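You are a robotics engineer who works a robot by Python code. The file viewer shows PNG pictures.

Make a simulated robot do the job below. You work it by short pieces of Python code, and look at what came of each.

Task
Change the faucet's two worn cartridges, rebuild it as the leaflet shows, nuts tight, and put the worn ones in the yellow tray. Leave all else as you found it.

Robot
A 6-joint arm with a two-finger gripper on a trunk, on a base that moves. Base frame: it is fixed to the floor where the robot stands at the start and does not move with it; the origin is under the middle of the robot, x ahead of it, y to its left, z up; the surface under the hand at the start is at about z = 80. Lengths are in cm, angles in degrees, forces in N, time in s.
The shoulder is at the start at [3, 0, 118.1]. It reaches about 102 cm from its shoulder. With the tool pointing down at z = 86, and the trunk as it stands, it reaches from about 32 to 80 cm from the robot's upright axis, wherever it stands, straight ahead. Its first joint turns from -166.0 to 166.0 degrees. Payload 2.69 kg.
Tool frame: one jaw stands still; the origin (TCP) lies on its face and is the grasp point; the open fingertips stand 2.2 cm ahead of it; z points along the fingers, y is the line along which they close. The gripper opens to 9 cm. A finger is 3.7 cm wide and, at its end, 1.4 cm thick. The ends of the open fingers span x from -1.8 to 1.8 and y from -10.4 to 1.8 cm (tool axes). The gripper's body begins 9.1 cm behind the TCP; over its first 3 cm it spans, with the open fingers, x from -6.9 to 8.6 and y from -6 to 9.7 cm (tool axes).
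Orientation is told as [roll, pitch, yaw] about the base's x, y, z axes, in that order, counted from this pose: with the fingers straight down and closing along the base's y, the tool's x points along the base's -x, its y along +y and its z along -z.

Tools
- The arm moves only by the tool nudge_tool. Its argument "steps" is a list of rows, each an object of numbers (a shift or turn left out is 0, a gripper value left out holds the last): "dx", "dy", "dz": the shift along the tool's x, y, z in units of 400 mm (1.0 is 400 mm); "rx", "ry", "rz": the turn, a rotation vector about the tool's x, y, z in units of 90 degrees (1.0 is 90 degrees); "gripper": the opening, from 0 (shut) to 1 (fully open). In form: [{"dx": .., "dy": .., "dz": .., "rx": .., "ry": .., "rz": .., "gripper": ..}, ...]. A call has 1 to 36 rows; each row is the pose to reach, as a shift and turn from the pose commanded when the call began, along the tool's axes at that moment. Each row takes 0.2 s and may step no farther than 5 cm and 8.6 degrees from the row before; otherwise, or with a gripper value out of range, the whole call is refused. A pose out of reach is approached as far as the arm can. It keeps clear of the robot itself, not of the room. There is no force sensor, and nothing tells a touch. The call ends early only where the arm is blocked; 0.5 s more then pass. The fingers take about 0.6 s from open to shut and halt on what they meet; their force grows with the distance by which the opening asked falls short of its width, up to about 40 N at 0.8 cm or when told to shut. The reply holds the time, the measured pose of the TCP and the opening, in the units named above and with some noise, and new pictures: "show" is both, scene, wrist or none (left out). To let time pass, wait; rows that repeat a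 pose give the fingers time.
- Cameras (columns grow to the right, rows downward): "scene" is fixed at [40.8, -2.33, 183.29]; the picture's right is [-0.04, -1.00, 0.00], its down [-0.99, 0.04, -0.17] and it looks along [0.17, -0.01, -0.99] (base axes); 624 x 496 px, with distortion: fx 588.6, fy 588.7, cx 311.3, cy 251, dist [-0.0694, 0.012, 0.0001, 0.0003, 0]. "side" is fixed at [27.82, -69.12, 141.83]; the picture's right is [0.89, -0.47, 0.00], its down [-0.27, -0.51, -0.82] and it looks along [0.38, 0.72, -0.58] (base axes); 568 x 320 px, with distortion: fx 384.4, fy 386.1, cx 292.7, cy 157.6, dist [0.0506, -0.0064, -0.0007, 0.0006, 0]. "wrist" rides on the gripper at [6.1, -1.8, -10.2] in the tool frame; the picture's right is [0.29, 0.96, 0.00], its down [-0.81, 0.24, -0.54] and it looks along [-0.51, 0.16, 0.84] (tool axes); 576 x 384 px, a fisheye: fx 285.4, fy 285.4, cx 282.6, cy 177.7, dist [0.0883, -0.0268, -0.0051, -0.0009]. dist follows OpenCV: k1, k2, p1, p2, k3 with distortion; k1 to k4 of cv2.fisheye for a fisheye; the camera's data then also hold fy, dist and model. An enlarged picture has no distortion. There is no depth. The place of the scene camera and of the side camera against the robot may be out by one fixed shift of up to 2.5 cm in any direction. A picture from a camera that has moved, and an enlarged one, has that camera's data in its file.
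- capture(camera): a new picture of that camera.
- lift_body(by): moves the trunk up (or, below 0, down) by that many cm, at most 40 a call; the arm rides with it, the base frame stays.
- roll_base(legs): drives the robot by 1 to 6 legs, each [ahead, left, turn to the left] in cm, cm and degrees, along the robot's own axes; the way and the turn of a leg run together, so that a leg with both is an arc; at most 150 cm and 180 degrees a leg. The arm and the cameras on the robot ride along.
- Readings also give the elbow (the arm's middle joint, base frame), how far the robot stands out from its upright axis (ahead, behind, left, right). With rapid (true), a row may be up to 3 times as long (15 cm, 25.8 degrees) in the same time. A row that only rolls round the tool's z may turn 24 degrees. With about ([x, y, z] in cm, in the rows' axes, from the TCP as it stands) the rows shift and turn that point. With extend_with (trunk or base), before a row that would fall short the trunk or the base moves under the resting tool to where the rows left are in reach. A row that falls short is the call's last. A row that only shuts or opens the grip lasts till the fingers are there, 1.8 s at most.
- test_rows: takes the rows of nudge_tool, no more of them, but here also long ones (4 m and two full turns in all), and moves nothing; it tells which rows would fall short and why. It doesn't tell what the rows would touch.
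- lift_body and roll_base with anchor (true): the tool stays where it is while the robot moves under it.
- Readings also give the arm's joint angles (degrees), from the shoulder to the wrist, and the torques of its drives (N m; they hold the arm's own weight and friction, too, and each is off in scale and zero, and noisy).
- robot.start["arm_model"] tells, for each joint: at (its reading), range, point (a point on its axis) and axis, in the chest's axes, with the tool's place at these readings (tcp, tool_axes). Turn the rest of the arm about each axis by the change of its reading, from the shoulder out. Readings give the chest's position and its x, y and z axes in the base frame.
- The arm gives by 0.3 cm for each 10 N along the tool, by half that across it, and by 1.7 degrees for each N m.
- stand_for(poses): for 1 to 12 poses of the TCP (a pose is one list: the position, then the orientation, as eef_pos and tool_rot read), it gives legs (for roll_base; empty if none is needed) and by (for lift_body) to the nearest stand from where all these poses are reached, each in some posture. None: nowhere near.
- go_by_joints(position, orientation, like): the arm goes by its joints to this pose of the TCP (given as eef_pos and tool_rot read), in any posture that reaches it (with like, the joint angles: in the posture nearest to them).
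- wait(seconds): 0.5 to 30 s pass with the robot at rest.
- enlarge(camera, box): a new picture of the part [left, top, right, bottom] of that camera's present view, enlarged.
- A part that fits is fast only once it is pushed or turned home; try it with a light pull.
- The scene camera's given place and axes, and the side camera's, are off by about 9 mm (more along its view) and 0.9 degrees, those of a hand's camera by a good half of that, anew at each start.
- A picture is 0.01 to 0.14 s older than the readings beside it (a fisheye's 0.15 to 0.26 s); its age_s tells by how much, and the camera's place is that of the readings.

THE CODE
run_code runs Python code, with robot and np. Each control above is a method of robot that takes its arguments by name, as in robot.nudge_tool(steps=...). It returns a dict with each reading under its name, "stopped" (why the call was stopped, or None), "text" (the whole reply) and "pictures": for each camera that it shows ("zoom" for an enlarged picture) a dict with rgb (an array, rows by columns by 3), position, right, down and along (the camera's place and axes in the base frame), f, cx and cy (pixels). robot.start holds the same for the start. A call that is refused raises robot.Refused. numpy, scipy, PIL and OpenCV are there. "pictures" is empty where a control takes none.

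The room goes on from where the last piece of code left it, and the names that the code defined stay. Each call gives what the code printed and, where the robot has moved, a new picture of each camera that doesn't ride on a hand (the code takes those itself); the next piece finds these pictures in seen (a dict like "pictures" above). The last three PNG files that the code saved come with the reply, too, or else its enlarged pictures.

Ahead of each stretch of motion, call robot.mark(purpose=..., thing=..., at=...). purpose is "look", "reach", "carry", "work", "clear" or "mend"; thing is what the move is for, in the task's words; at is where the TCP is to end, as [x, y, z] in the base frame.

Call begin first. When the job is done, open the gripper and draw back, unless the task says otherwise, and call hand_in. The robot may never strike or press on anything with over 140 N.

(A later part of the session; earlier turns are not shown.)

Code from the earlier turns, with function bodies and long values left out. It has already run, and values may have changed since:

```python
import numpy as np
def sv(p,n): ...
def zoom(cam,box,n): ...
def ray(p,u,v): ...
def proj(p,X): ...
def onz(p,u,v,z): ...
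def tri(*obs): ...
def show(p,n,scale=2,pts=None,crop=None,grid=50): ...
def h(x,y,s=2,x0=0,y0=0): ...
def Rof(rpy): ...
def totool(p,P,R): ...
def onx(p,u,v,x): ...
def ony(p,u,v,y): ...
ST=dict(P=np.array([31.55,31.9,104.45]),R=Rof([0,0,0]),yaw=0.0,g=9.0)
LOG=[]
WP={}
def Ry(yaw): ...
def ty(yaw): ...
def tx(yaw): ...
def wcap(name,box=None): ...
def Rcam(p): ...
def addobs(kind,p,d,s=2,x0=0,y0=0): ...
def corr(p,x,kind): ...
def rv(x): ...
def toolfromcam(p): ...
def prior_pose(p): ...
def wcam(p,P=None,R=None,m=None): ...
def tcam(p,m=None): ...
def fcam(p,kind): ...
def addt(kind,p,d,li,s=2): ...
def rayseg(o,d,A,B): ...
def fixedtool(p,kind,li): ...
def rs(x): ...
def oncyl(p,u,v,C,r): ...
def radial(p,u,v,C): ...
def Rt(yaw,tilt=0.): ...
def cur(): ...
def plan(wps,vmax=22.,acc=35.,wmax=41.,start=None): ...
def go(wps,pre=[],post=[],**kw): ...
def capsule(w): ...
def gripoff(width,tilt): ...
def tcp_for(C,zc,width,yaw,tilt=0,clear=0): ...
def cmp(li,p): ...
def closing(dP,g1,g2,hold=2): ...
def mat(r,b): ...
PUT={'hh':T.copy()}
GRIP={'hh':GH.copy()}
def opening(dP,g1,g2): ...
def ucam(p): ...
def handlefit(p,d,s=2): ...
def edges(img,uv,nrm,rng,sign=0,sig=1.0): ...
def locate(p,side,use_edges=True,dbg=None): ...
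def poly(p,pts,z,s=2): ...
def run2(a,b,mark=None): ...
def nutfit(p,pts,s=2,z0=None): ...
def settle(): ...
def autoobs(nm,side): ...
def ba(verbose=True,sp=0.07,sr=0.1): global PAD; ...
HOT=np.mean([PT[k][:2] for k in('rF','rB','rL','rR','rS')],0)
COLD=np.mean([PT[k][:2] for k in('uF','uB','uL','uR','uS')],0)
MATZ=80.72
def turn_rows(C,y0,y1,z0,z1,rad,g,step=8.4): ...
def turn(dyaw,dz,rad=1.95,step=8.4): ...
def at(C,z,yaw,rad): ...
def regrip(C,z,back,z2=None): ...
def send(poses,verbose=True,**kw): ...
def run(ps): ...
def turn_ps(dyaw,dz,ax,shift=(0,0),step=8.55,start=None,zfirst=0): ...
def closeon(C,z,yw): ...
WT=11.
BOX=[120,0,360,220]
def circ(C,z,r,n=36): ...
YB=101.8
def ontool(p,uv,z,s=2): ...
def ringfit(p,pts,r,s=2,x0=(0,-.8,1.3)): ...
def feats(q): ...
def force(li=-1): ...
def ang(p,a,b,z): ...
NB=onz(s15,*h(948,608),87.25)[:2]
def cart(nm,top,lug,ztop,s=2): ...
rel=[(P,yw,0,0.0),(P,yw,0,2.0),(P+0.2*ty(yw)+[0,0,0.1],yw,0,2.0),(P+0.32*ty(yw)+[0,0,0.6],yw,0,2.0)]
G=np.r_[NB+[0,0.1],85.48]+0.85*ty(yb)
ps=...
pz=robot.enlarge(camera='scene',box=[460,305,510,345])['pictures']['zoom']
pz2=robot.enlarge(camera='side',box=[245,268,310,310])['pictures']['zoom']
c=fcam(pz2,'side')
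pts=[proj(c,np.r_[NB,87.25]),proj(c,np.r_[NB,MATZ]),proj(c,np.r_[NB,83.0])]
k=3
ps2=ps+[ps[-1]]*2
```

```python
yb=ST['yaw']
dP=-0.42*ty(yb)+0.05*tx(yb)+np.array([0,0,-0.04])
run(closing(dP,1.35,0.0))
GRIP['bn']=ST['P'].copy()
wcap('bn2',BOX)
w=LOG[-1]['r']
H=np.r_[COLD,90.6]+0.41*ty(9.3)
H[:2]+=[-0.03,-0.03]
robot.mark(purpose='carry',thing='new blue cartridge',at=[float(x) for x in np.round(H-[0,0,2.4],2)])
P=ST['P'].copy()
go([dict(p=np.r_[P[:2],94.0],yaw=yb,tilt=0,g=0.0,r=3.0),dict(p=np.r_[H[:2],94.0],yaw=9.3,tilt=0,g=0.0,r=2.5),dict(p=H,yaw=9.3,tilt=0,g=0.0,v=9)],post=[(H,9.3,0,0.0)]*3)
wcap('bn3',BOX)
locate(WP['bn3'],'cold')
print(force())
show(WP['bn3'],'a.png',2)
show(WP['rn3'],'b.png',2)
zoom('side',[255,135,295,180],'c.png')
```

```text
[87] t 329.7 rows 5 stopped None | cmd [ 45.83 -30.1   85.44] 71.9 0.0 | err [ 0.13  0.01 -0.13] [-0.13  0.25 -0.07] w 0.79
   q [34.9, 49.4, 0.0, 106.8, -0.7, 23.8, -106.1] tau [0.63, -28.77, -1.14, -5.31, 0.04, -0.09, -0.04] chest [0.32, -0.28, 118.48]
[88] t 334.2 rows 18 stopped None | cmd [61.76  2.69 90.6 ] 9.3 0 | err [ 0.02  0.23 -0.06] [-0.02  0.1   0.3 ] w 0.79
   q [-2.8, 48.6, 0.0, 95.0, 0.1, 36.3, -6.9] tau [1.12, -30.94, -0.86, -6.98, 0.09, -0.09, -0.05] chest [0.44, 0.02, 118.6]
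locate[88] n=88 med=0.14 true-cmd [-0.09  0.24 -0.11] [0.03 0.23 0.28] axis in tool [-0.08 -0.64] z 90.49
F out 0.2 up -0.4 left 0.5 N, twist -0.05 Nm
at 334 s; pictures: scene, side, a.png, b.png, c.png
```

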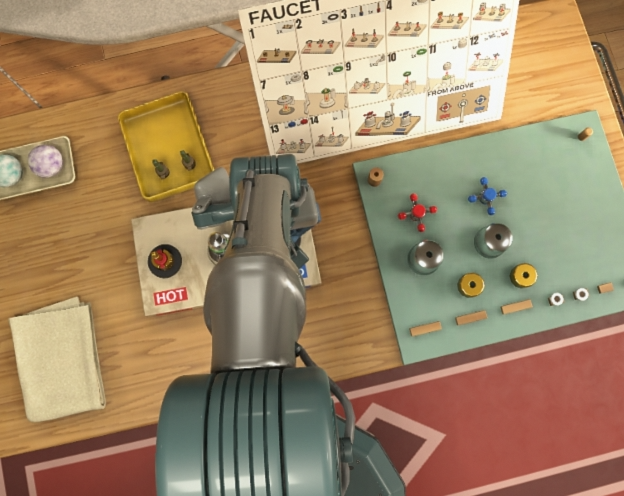

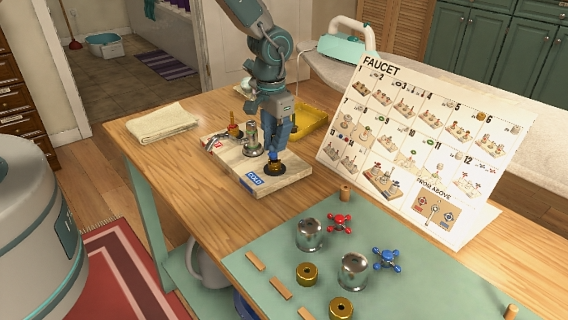

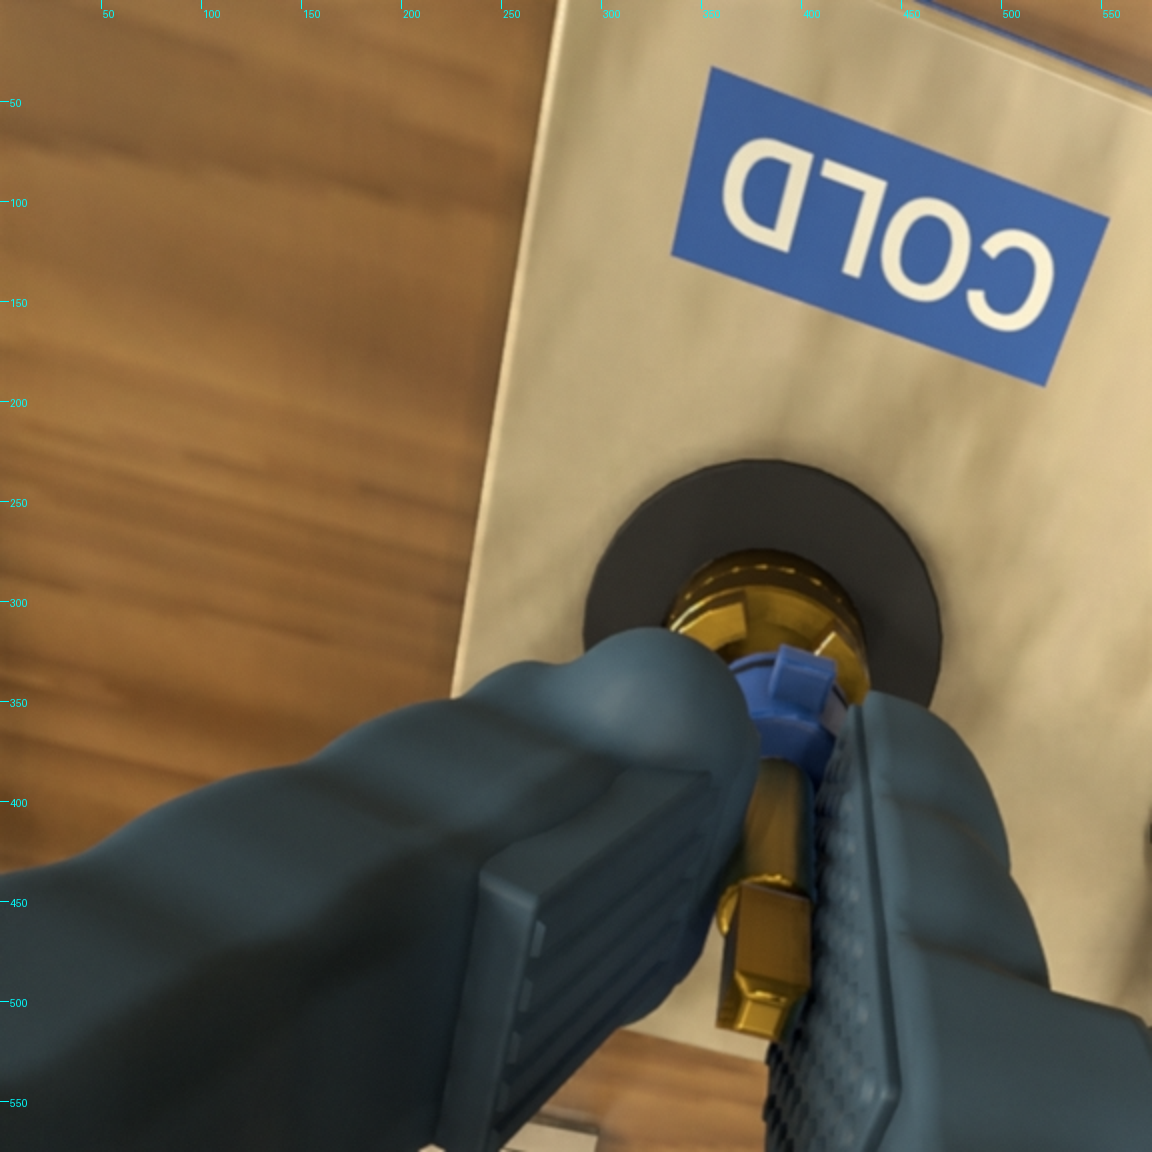

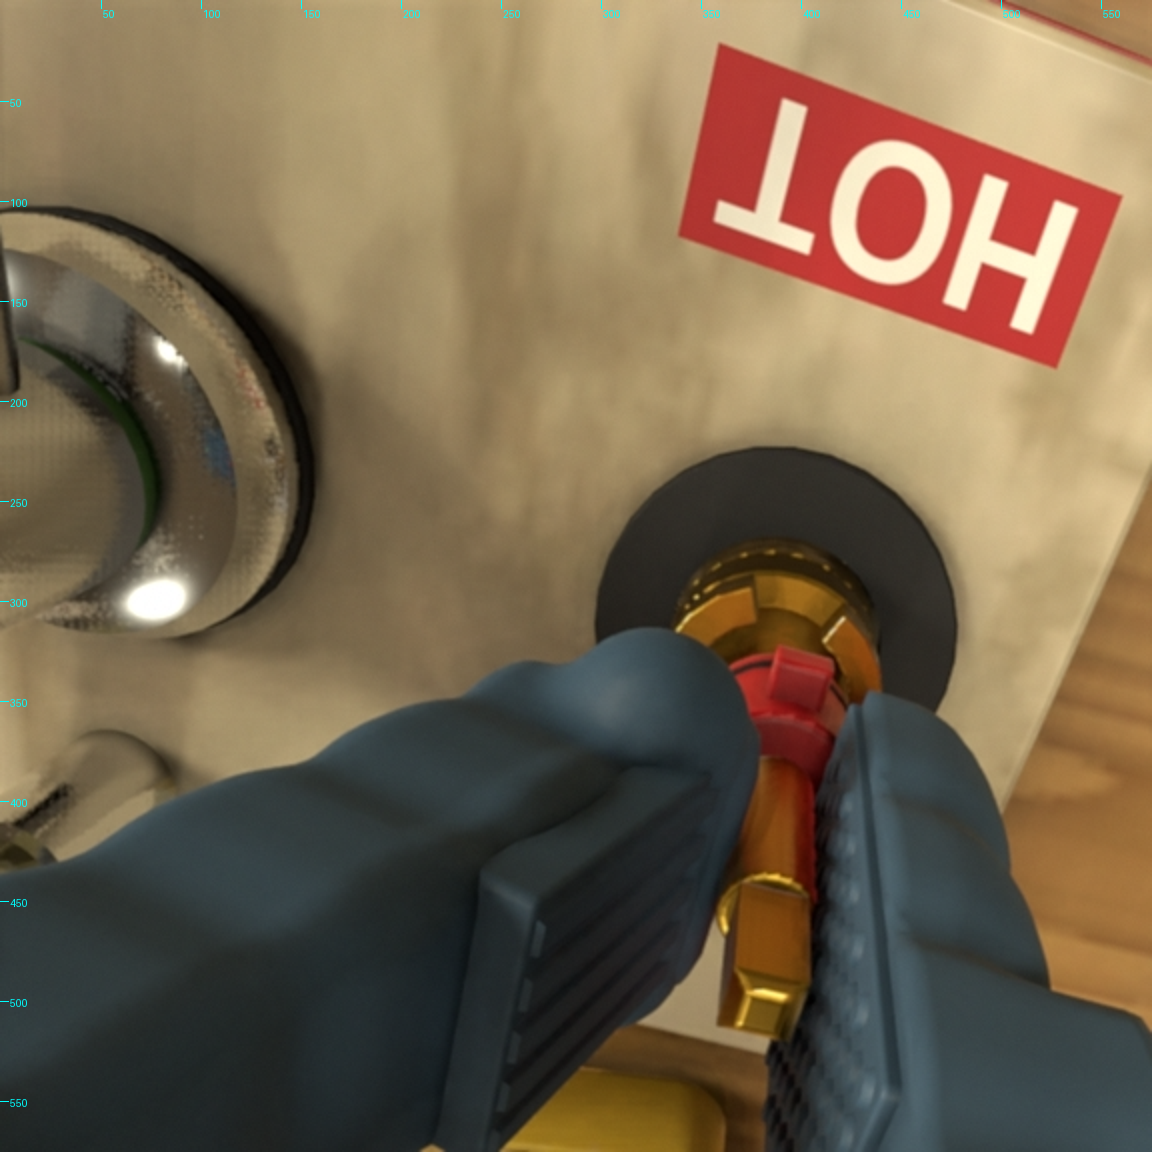

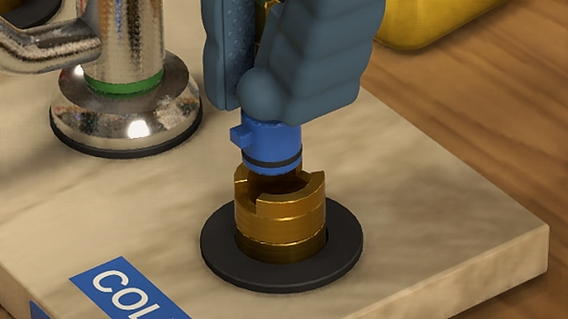

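```python
P0=ST['P'].copy()
d=-0.12*tx(9.3)-0.2*ty(9.3)
A=P0+d
print(A)
ps=[(np.r_[A[:2],90.45],9.3,0,0.0),(np.r_[A[:2],90.25],9.3,0,0.0),(np.r_[A[:2],89.95],9.3,0,0.0),(np.r_[A[:2],89.55],9.3,0,0.0),(np.r_[A[:2],89.1],9.3,0,0.0)]
run(ps)
print(force())
import re
def fvals():
    return [float(x) for x in re.findall(r'-?\d+\.\d+',force())]
f=fvals()
if f[1]<5:
    robot.mark(purpose='work',thing='new blue cartridge',at=[float(A[0]),float(A[1]),88.0])
    run([(np.r_[A[:2],z],9.3,0,0.0) for z in (88.7,88.35,88.15,88.0,88.0,88.0)])
    print(force())
wcap('bn4',BOX)
locate(WP['bn4'],'cold')
show(WP['bn4'],'a.png',2)
show(WP['rn5'],'b.png',2)
zoom('side',[255,135,295,180],'c.png')
```

```text
[61.91  2.51 90.6 ]
[89] t 335.6 rows 5 stopped None | cmd [61.91  2.51 89.1 ] 9.3 0 | err [-0.09  0.31 -0.17] [0.08 0.12 0.3 ] w 0.79
   q [-2.5, 50.5, 0.0, 94.2, 0.4, 35.3, -7.3] tau [1.86, -30.93, -0.98, -6.61, -0.63, -0.19, -0.05] chest [0.44, 0.05, 118.59]
F out -0.1 up 0.7 left 1.7 N, twist -0.05 Nm
[90] t 336.9 rows 6 stopped None | cmd [61.91  2.51 88.  ] 9.3 0 | err [-0.06  0.12  0.06] [0.26 0.25 0.2 ] w 0.79
   q [-2.4, 51.6, 0.0, 93.9, 0.6, 34.5, -7.6] tau [3.26, -27.13, -1.11, -6.5, -1.0, -0.35, 0.04] chest [0.46, 0.15, 118.63]
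F out -1.4 up 6.5 left 4.0 N, twist 0.04 Nm
locate[90] n=76 med=0.19 true-cmd [-0.01  0.16  0.05] [0.25 0.24 0.22] axis in tool [ 0.1  -0.35] z 88.05
at 337 s; pictures: scene, side, a.png, b.png, c.png
```

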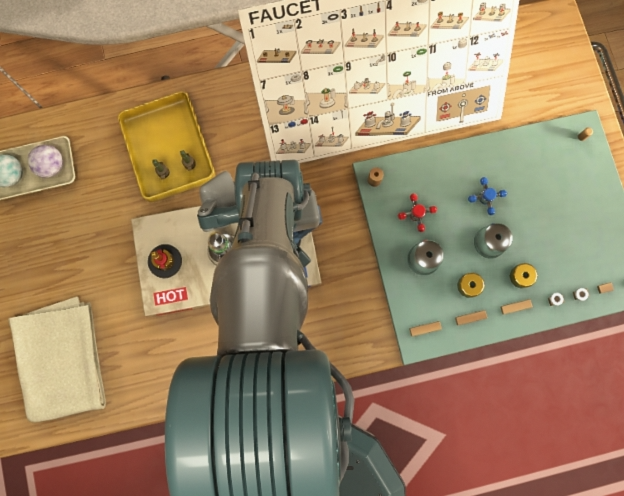

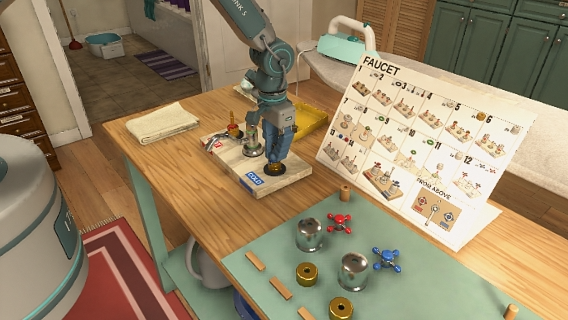

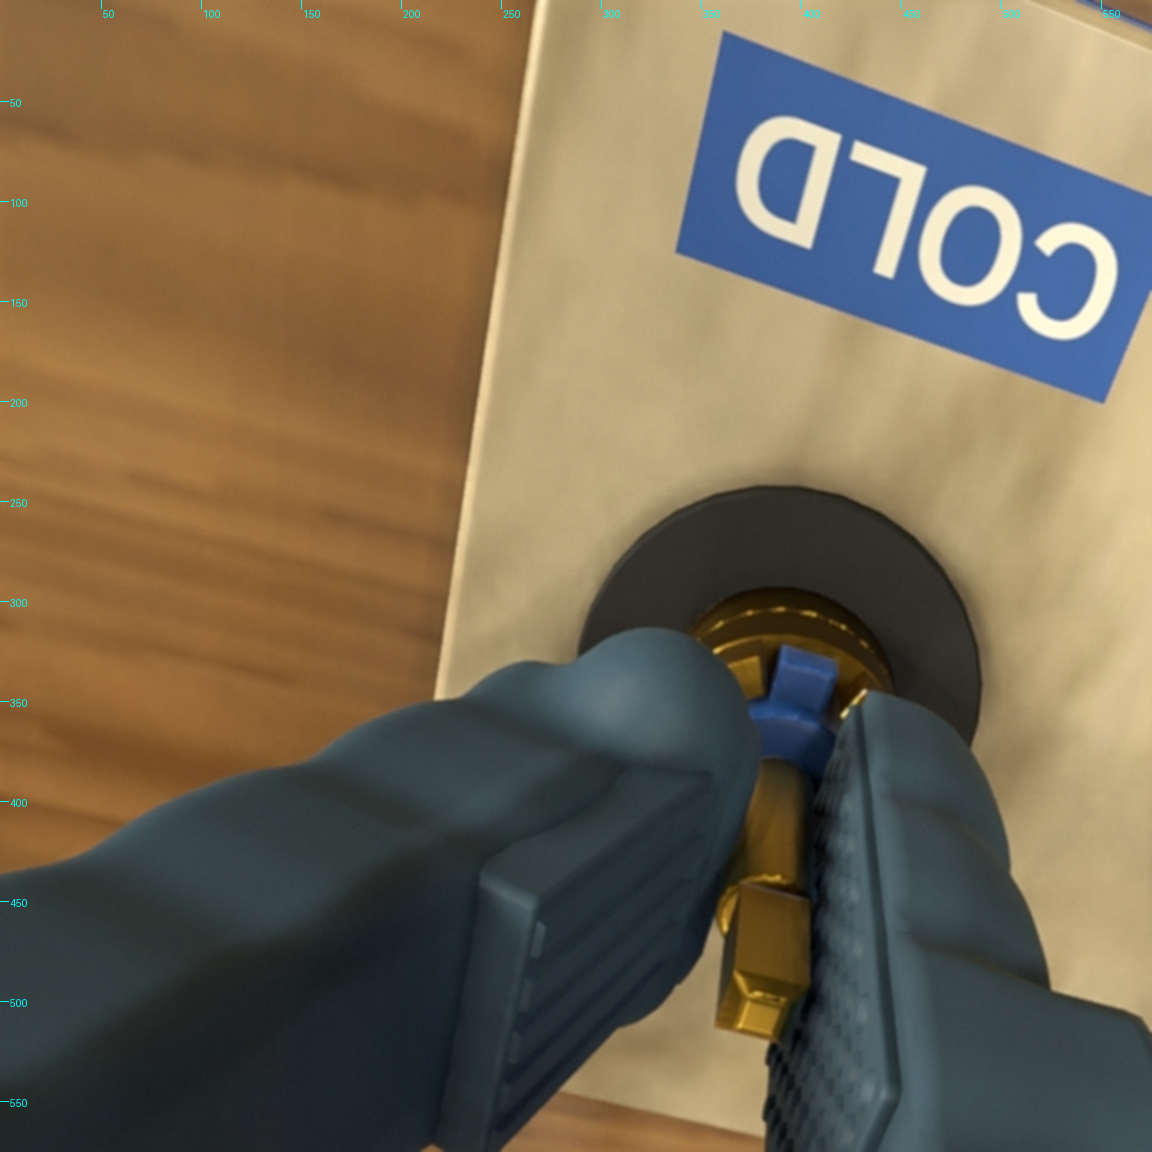

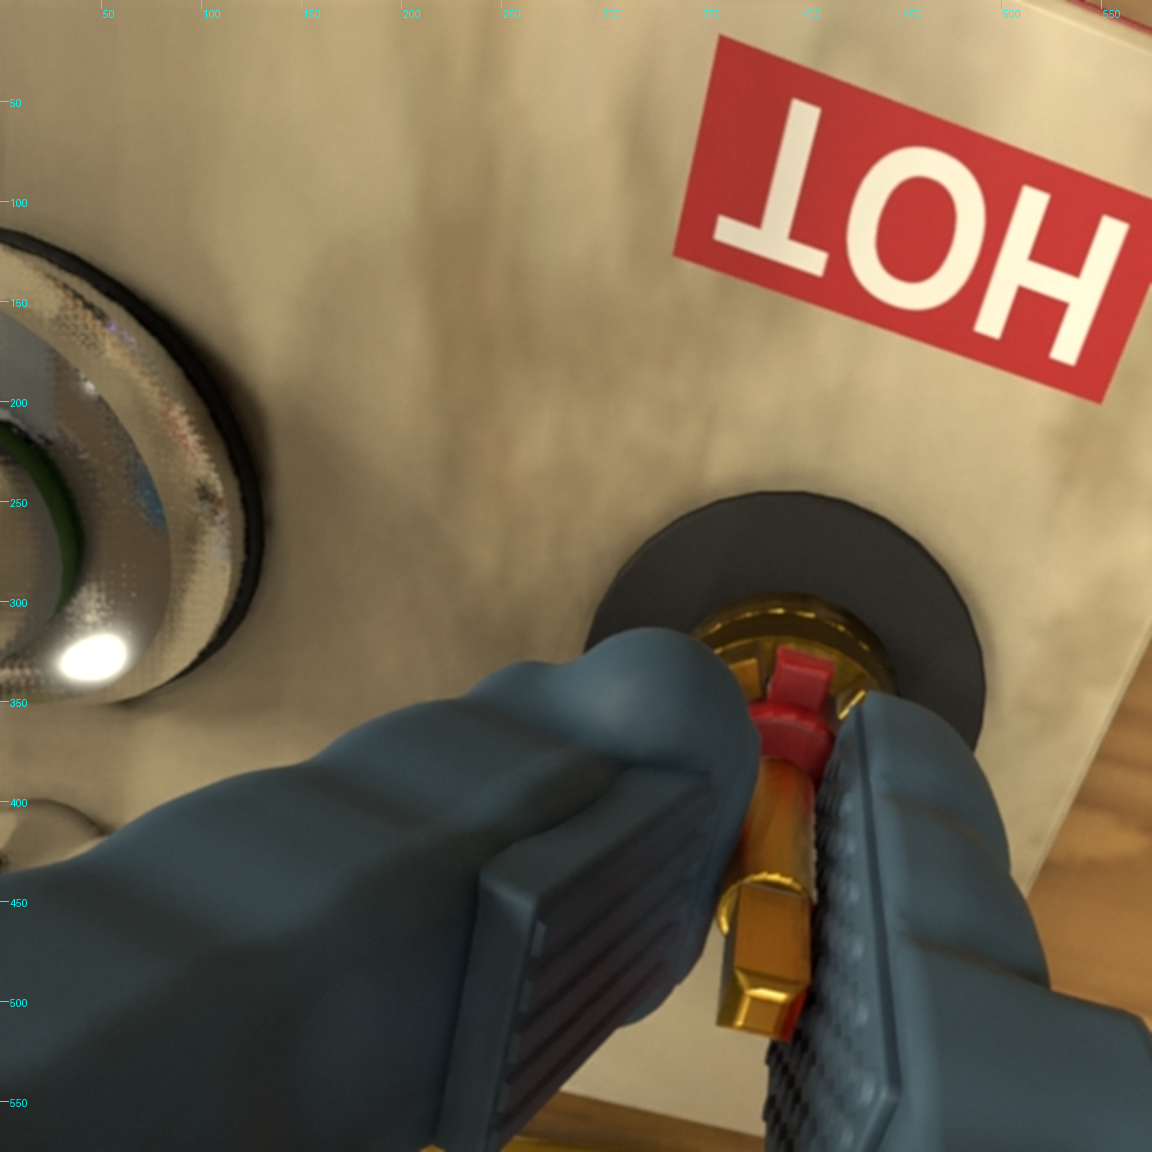

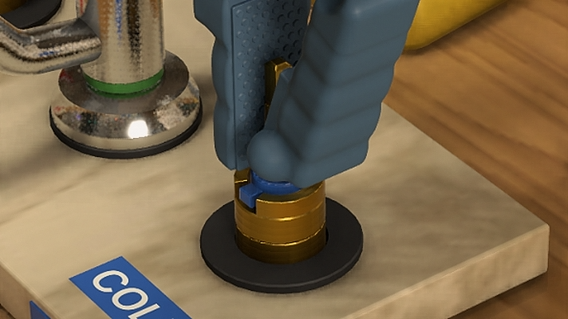

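```python
pz=robot.enlarge(camera='side',box=[215,105,255,150])['pictures']['zoom']
c=fcam(pz,'side')
pts=np.vstack([proj(c,np.r_[HOT,90.06]),proj(c,np.r_[HOT,88.55]),proj(c,circ(HOT,85.8,1.0,24)),proj(c,circ(HOT,85.33,1.585,24))])
show(pz,'a.png',3,pts=pts,crop=[150,0,400,260])
pz2=robot.enlarge(camera='scene',box=[135,232,190,287])['pictures']['zoom']
c=fcam(pz2,'scene')
pts=np.vstack([proj(c,np.r_[HOT,90.06]),proj(c,circ(HOT,85.8,1.0,24)),proj(c,circ(HOT,85.33,1.585,24))])
show(pz2,'b.png',2,pts=pts)
pz3=robot.enlarge(camera='scene',box=[540,275,600,320])['pictures']['zoom']
c=fcam(pz3,'scene')
W={}
for k in ('cw','hw'):
    W[k]=PUT[k][:2]-0.05*tx(YB)-0.78*ty(YB)
print(W)
pts=np.vstack([proj(c,circ(W[k],81.8,1.04,24)) for k in W])
show(pz3,'c.png',2,pts=pts)
```

```text
Traceback (most recent call last):
  File "code90", line 13, in <module>
    W[k]=PUT[k][:2]-0.05*tx(YB)-0.78*ty(YB)
         ~~~~~~~~~~^~~~~~~~~~~~
ValueError: operands could not be broadcast together with shapes (2,) (3,)
at 337 s; pictures: a.png, b.png
```

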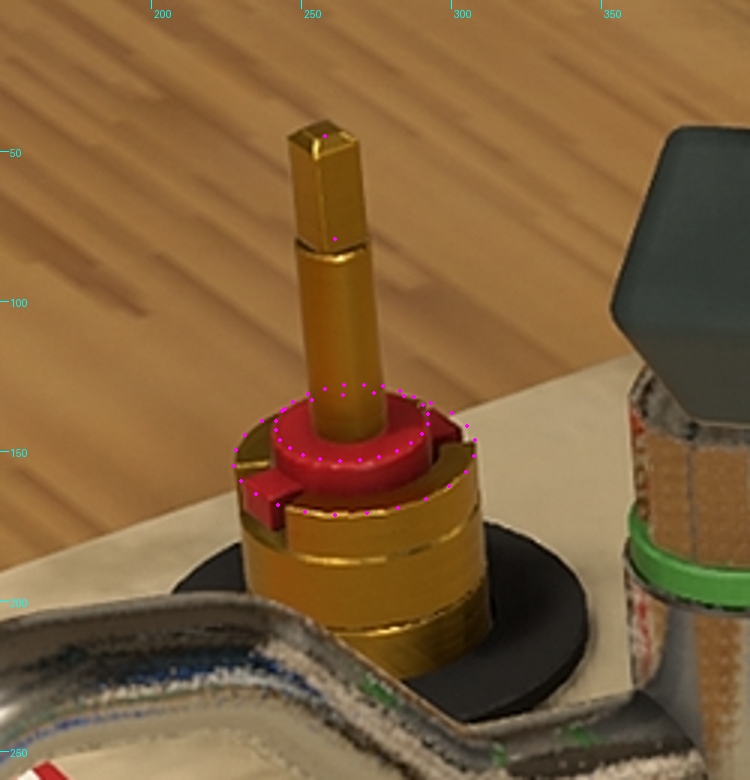

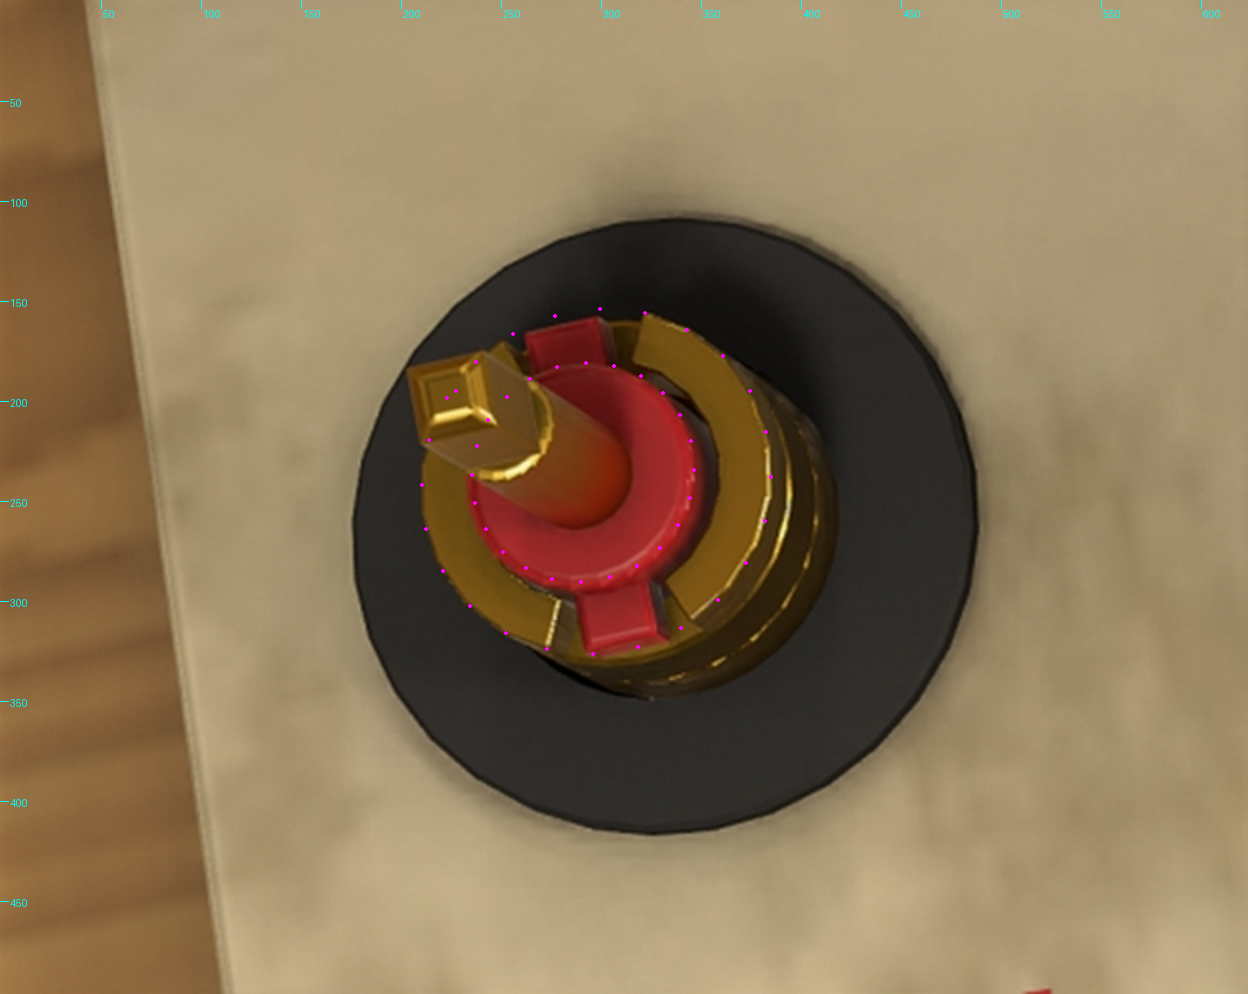

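```python
pz3=robot.enlarge(camera='scene',box=[540,275,600,320])['pictures']['zoom']
c=fcam(pz3,'scene')
W={}
for k in ('cw','hw'):
    W[k]=(PUT[k]-0.05*tx(YB)-0.78*ty(YB))[:2]
print(W)
pts=np.vstack([proj(c,circ(W[k],81.8,1.04,24)) for k in W])
show(pz3,'a.png',2,pts=pts)
show(WP['cw3'],'b.png',2)
show(WP['cw2'],'c.png',2)
for i,L in enumerate(LOG):
    if 62<=i<=78: print(i,np.round(L['P'],2),round(L['yaw'],1),L['tilt'],L['g'])
```

```text
{'cw': array([ 50.53, -43.35]), 'hw': array([ 51.43, -47.82])}
62 [60.52 21.   87.43] -125.7 0.0 5.0
63 [60.13 21.28 87.43] -125.7 0 2.8
64 [58.36 20.48 87.88] 174.3 0.0 2.8
65 [ 51.37 -28.97  83.11] 95.0 0.0 2.8
66 [61.63  3.43 87.86] 9.1 11.0 3.0
67 [61.74  3.21 87.66] 9.1 11.0 1.5
68 [61.74  3.21 92.66] 9.1 11.0 1.5
69 [ 49.78 -43.56  83.2 ] 101.8 11.0 1.5
70 [57.47 22.18 87.86] 99.1 11.0 3.0
71 [57.75 22.09 87.66] 99.1 11.0 1.5
72 [ 50.68 -48.03  83.23] 101.8 11.0 1.5
73 [61.72  3.18 88.4 ] 9.1 0.0 2.0
74 [61.74  2.72 88.35] 9.1 0.0 0.0
75 [61.74  2.72 91.35] 9.1 0.0 0.0
76 [74.54 24.09 85.15] 9.1 0.0 0.0
77 [74.54 24.09 84.97] 9.1 0 0.0
78 [58.38 23.15 88.35] 9.1 0.0 2.0
at 337 s; pictures: a.png, b.png, c.png
```

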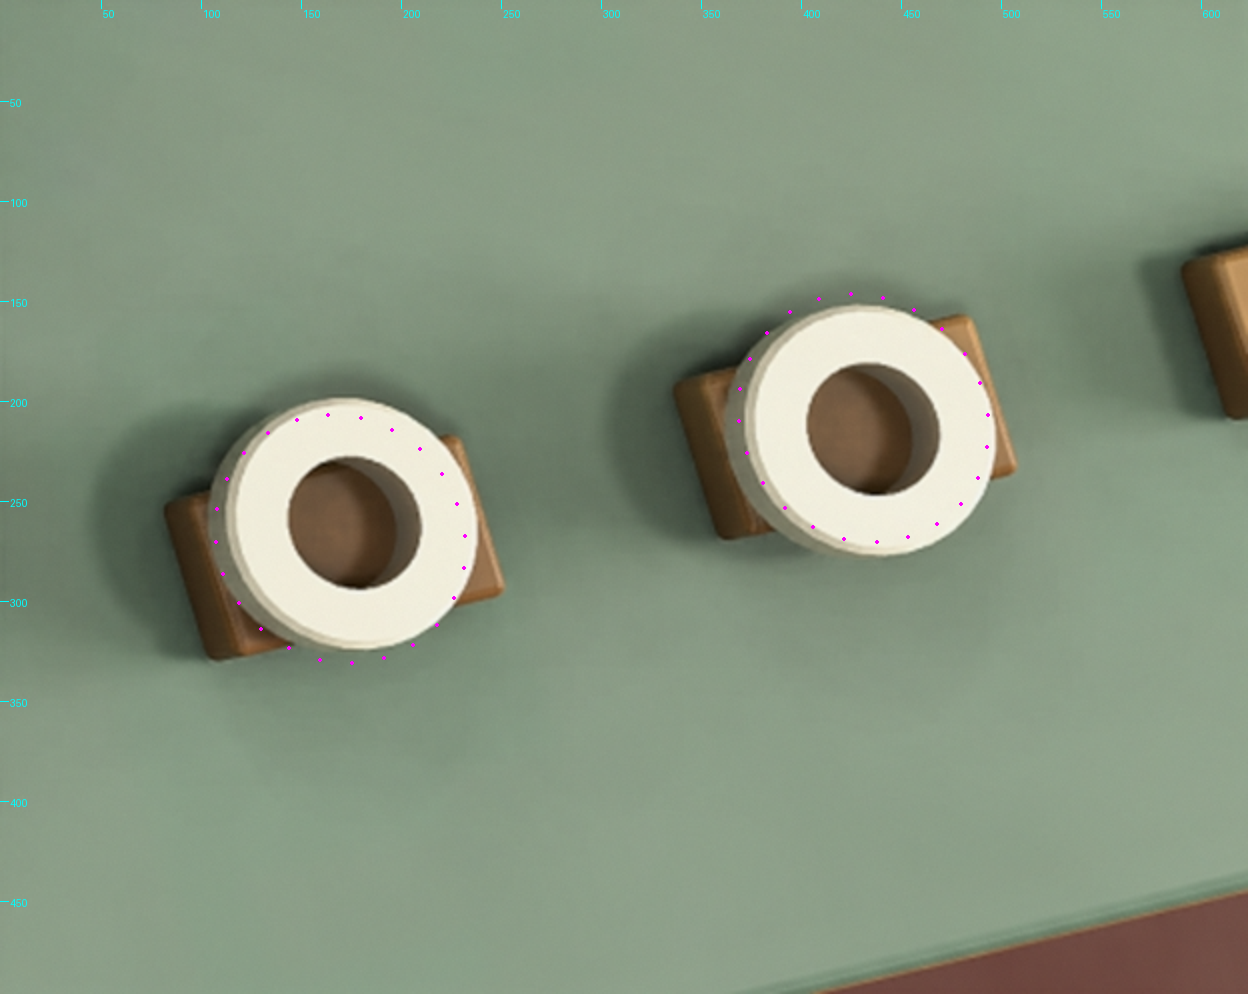

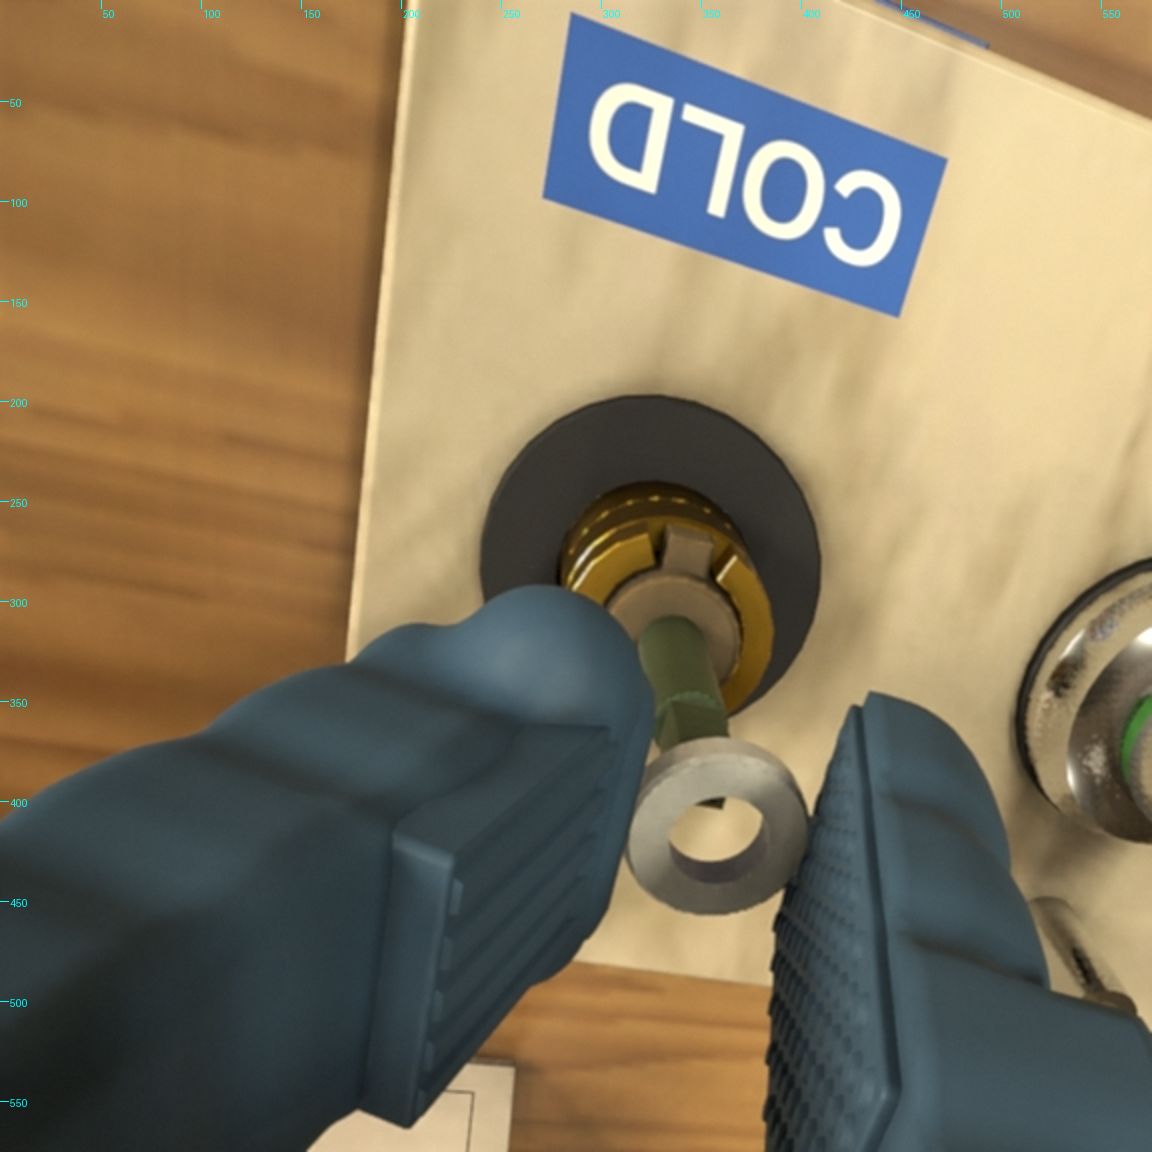

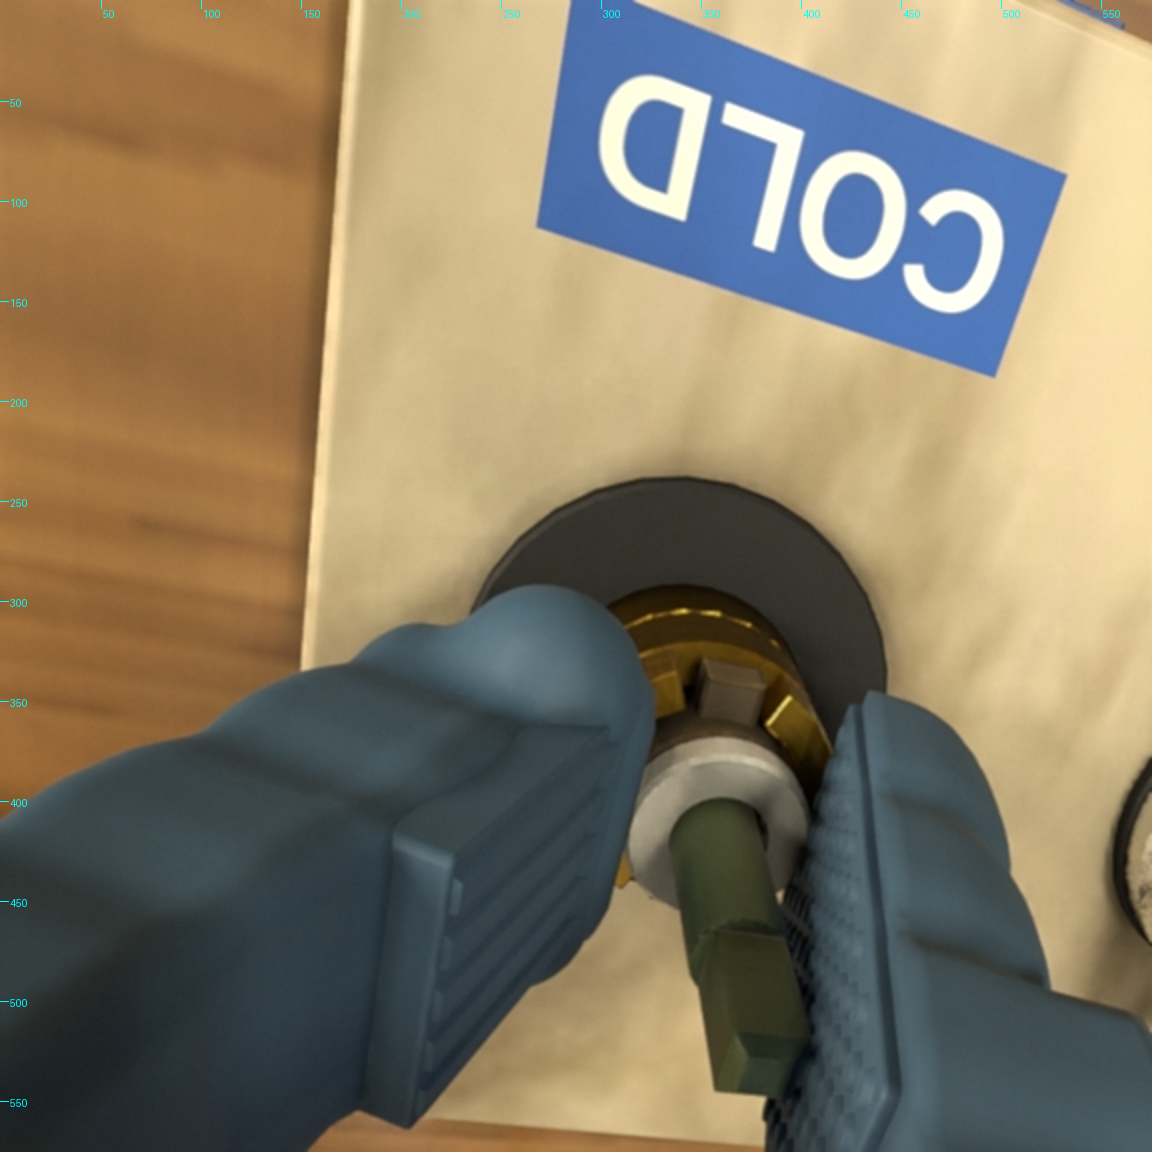

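```python
c=fcam(pz3,'scene')
W={'cw':onz(c,354.5/2,522/2,81.8)[:2],'hw':onz(c,873.5/2,429/2,81.8)[:2]}
print(W)
yw=9.3
P=ST['P']+[-0.03,0.04,0.2]
robot.mark(purpose='clear',thing='new blue cartridge',at=[61.83,2.87,93.5])
rel=[(P,yw,0,0.0),(P,yw,0,2.0),(P+0.22*ty(yw)+[0,0,0.1],yw,0,2.0),(P+0.4*ty(yw)+[0,0,0.6],yw,0,2.0)]
G=np.r_[W['cw'],83.55]+(0.78+0.28)*ty(YB)+0.05*tx(YB)
top=P+0.4*ty(yw); top[2]=95.0
ps=plan([dict(p=top,yaw=yw,tilt=0,g=2.0,r=2.2),dict(p=np.r_[G[:2],90.0],yaw=YB,tilt=WT,g=2.8,r=3.0),dict(p=np.r_[G[:2],85.5],yaw=YB,tilt=WT,g=2.8,r=0.3),dict(p=G,yaw=YB,tilt=WT,g=2.8,v=6)],start=rel[-1])
for q in ps[:6]: print(np.round(q[0],2),round(q[1],1),round(q[2],1),round(q[3],2))
k=3
ps2=ps+[ps[-1]]*2
run2(rel+ps2[:k],ps2[k:],dict(purpose='reach',thing='washer',at=[float(x) for x in np.round(G,2)]))
print(force())
wcap('cw5',BOX)
show(WP['cw5'],'a.png',2)
show(WP['cw4'],'b.png',2)
zoom('side',[255,135,295,180],'c.png')
```

```text
{'cw': array([ 50.66, -43.49]), 'hw': array([ 51.33, -47.9 ])}
[61.82  2.94 89.49] 9.3 0.0 2.0
[61.82  2.94 91.58] 9.3 0.0 2.0
[61.57  2.01 94.67] 11.2 0.2 2.0
[60.51 -2.07 94.46] 19.2 1.2 2.8
[59.44 -6.16 94.03] 27.3 2.1 2.8
[ 58.37 -10.25  93.59] 35.4 3.1 2.8
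[91] t 342.7 rows 24 stopped None | cmd [ 49.63 -43.76  83.55] 101.8 11.0 | err [ 0.12 -0.07  0.  ] [-0.22  0.06 -0.1 ] w 2.78
   q [40.0, 64.7, 0.0, 73.5, -11.6, 49.1, -133.6] tau [0.85, -34.32, -1.07, -7.86, -0.24, 0.15, 0.02] chest [0.42, -0.28, 118.68]
F out 0.8 up 0.3 left 0.1 N, twist 0.02 Nm
at 343 s; pictures: scene, side, a.png, b.png, c.png
```

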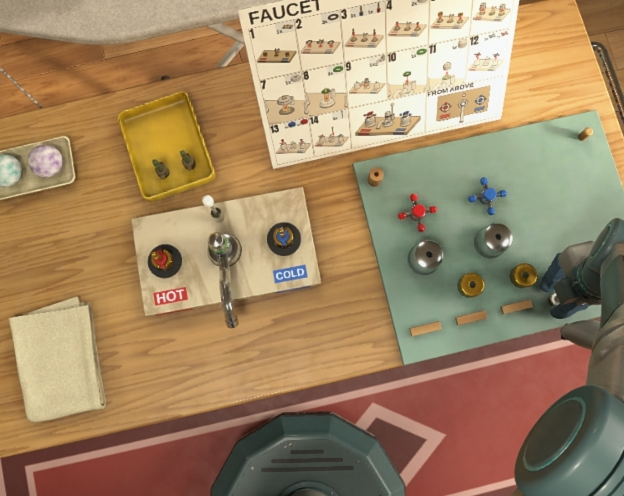

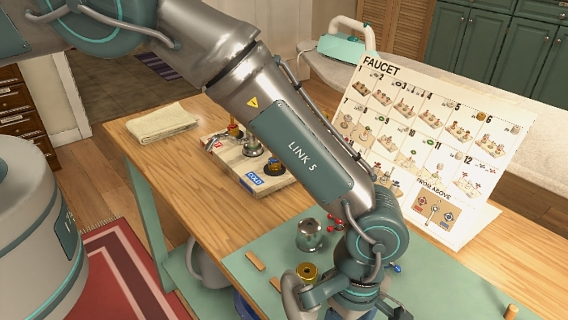

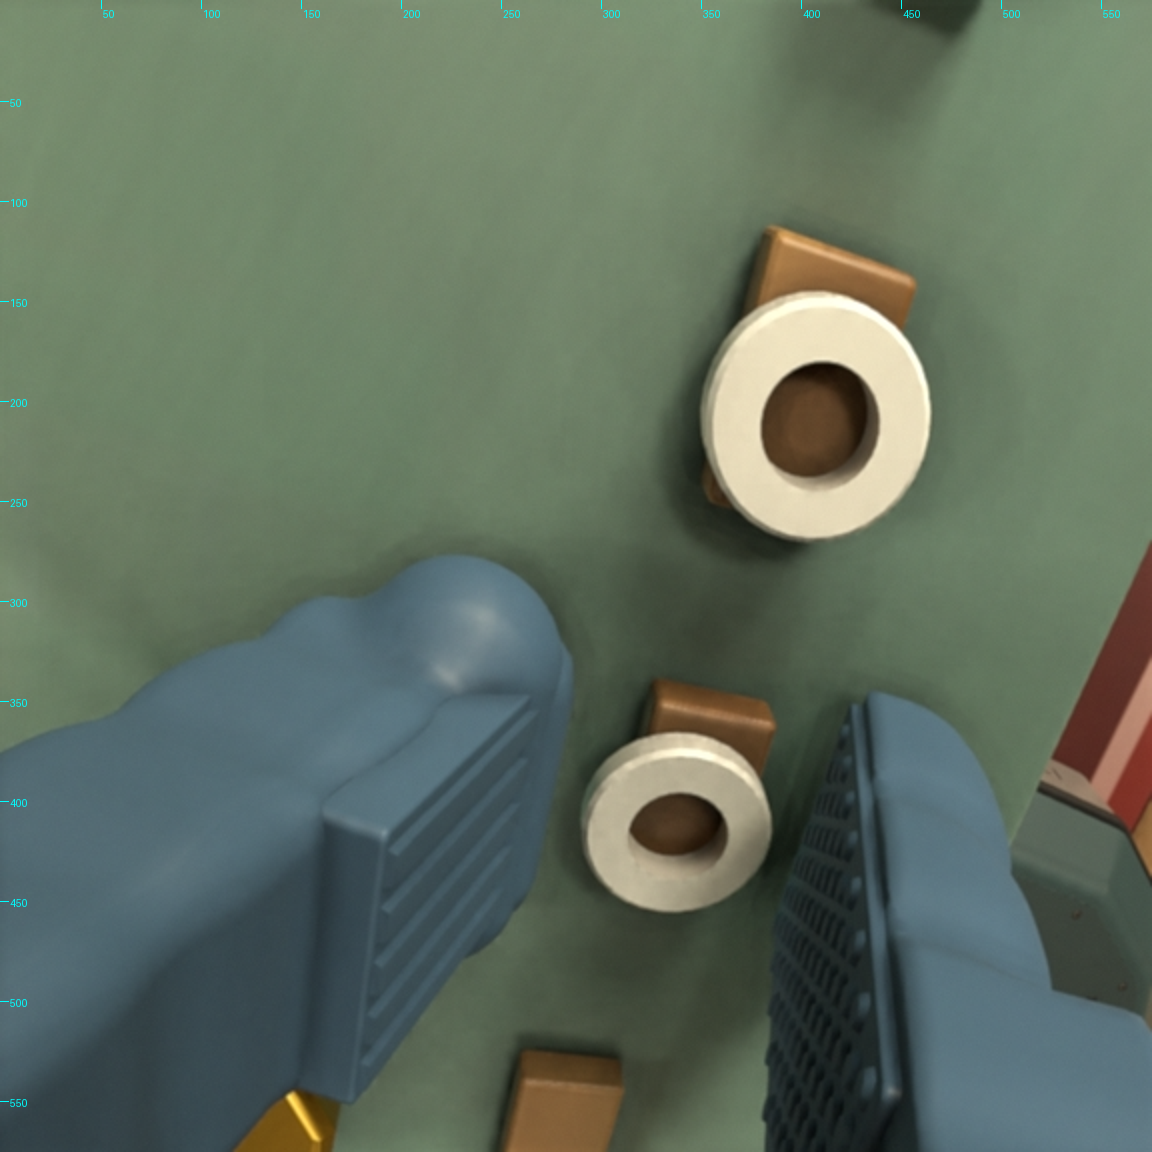

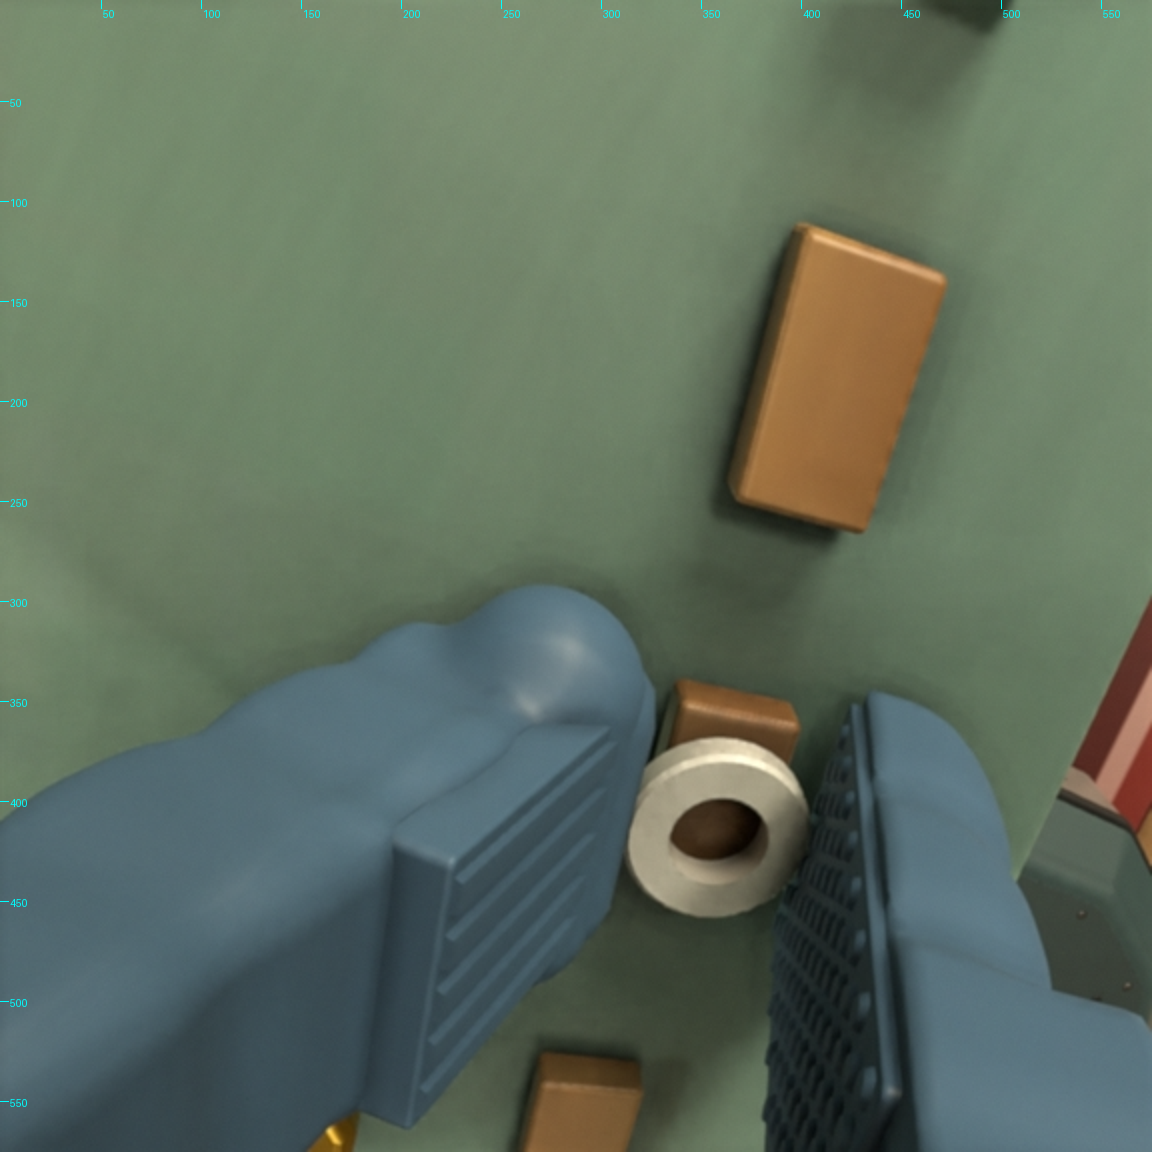

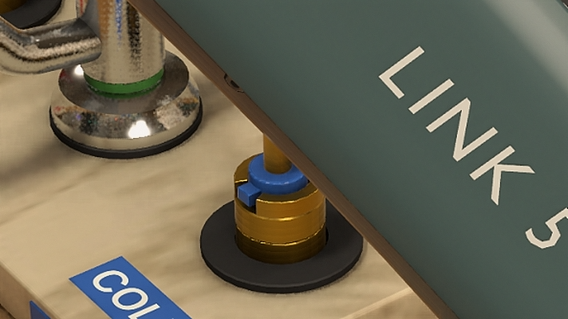

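```python
from scipy.optimize import least_squares
def wash_edges(p,c0,rin=49,rout=94):
    # sub-pixel outer contour by brightness threshold along rays (2x coordinates)
    import cv2
    im=cv2.resize(p['rgb'],None,fx=2,fy=2,interpolation=cv2.INTER_CUBIC).astype(float)
    return im
def toolray(p,u,v,s=2):
    return ontool(p,[(u,v)],0,s)
for nm,(u,v) in (('cw5',(678,834.5)),('cw4',(718.5,841)),('cw3',(717.5,840))):
    p=WP[nm]
    c=wcam(p)
    L=p.get('idx',None)
    print(nm,[k for k in p.keys() if k!='rgb'])
print(ringfit(WP['cw5'],[(629,832),(727,832),(680,792),(678,877),(643,803),(714,805),(712,864),(644,864)],0.575))
print(ringfit(WP['cw4'],[(669,840),(768,840),(720,798),(718,884),(683,810),(755,812),(753,872),(684,872)],0.575))
```

```text
cw5 ['position', 'right', 'down', 'along', 'f', 'cx', 'cy', 'age_s', 'cP', 'cR', 'li']
cw4 ['position', 'right', 'down', 'along', 'f', 'cx', 'cy', 'age_s', 'cP', 'cR', 'li']
cw3 ['position', 'right', 'down', 'along', 'f', 'cx', 'cy', 'age_s', 'cP', 'cR', 'li']
(array([-0.51, -0.99,  2.06]), array([-0.  , -0.  , -0.01,  0.01,  0.02, -0.01,  0.01, -0.02]))
(array([-0.32, -0.59,  1.71]), array([-0.  , -0.  , -0.  ,  0.  ,  0.02, -0.02,  0.02, -0.02]))
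at 343 s; pictures: none, as the robot has not moved
```

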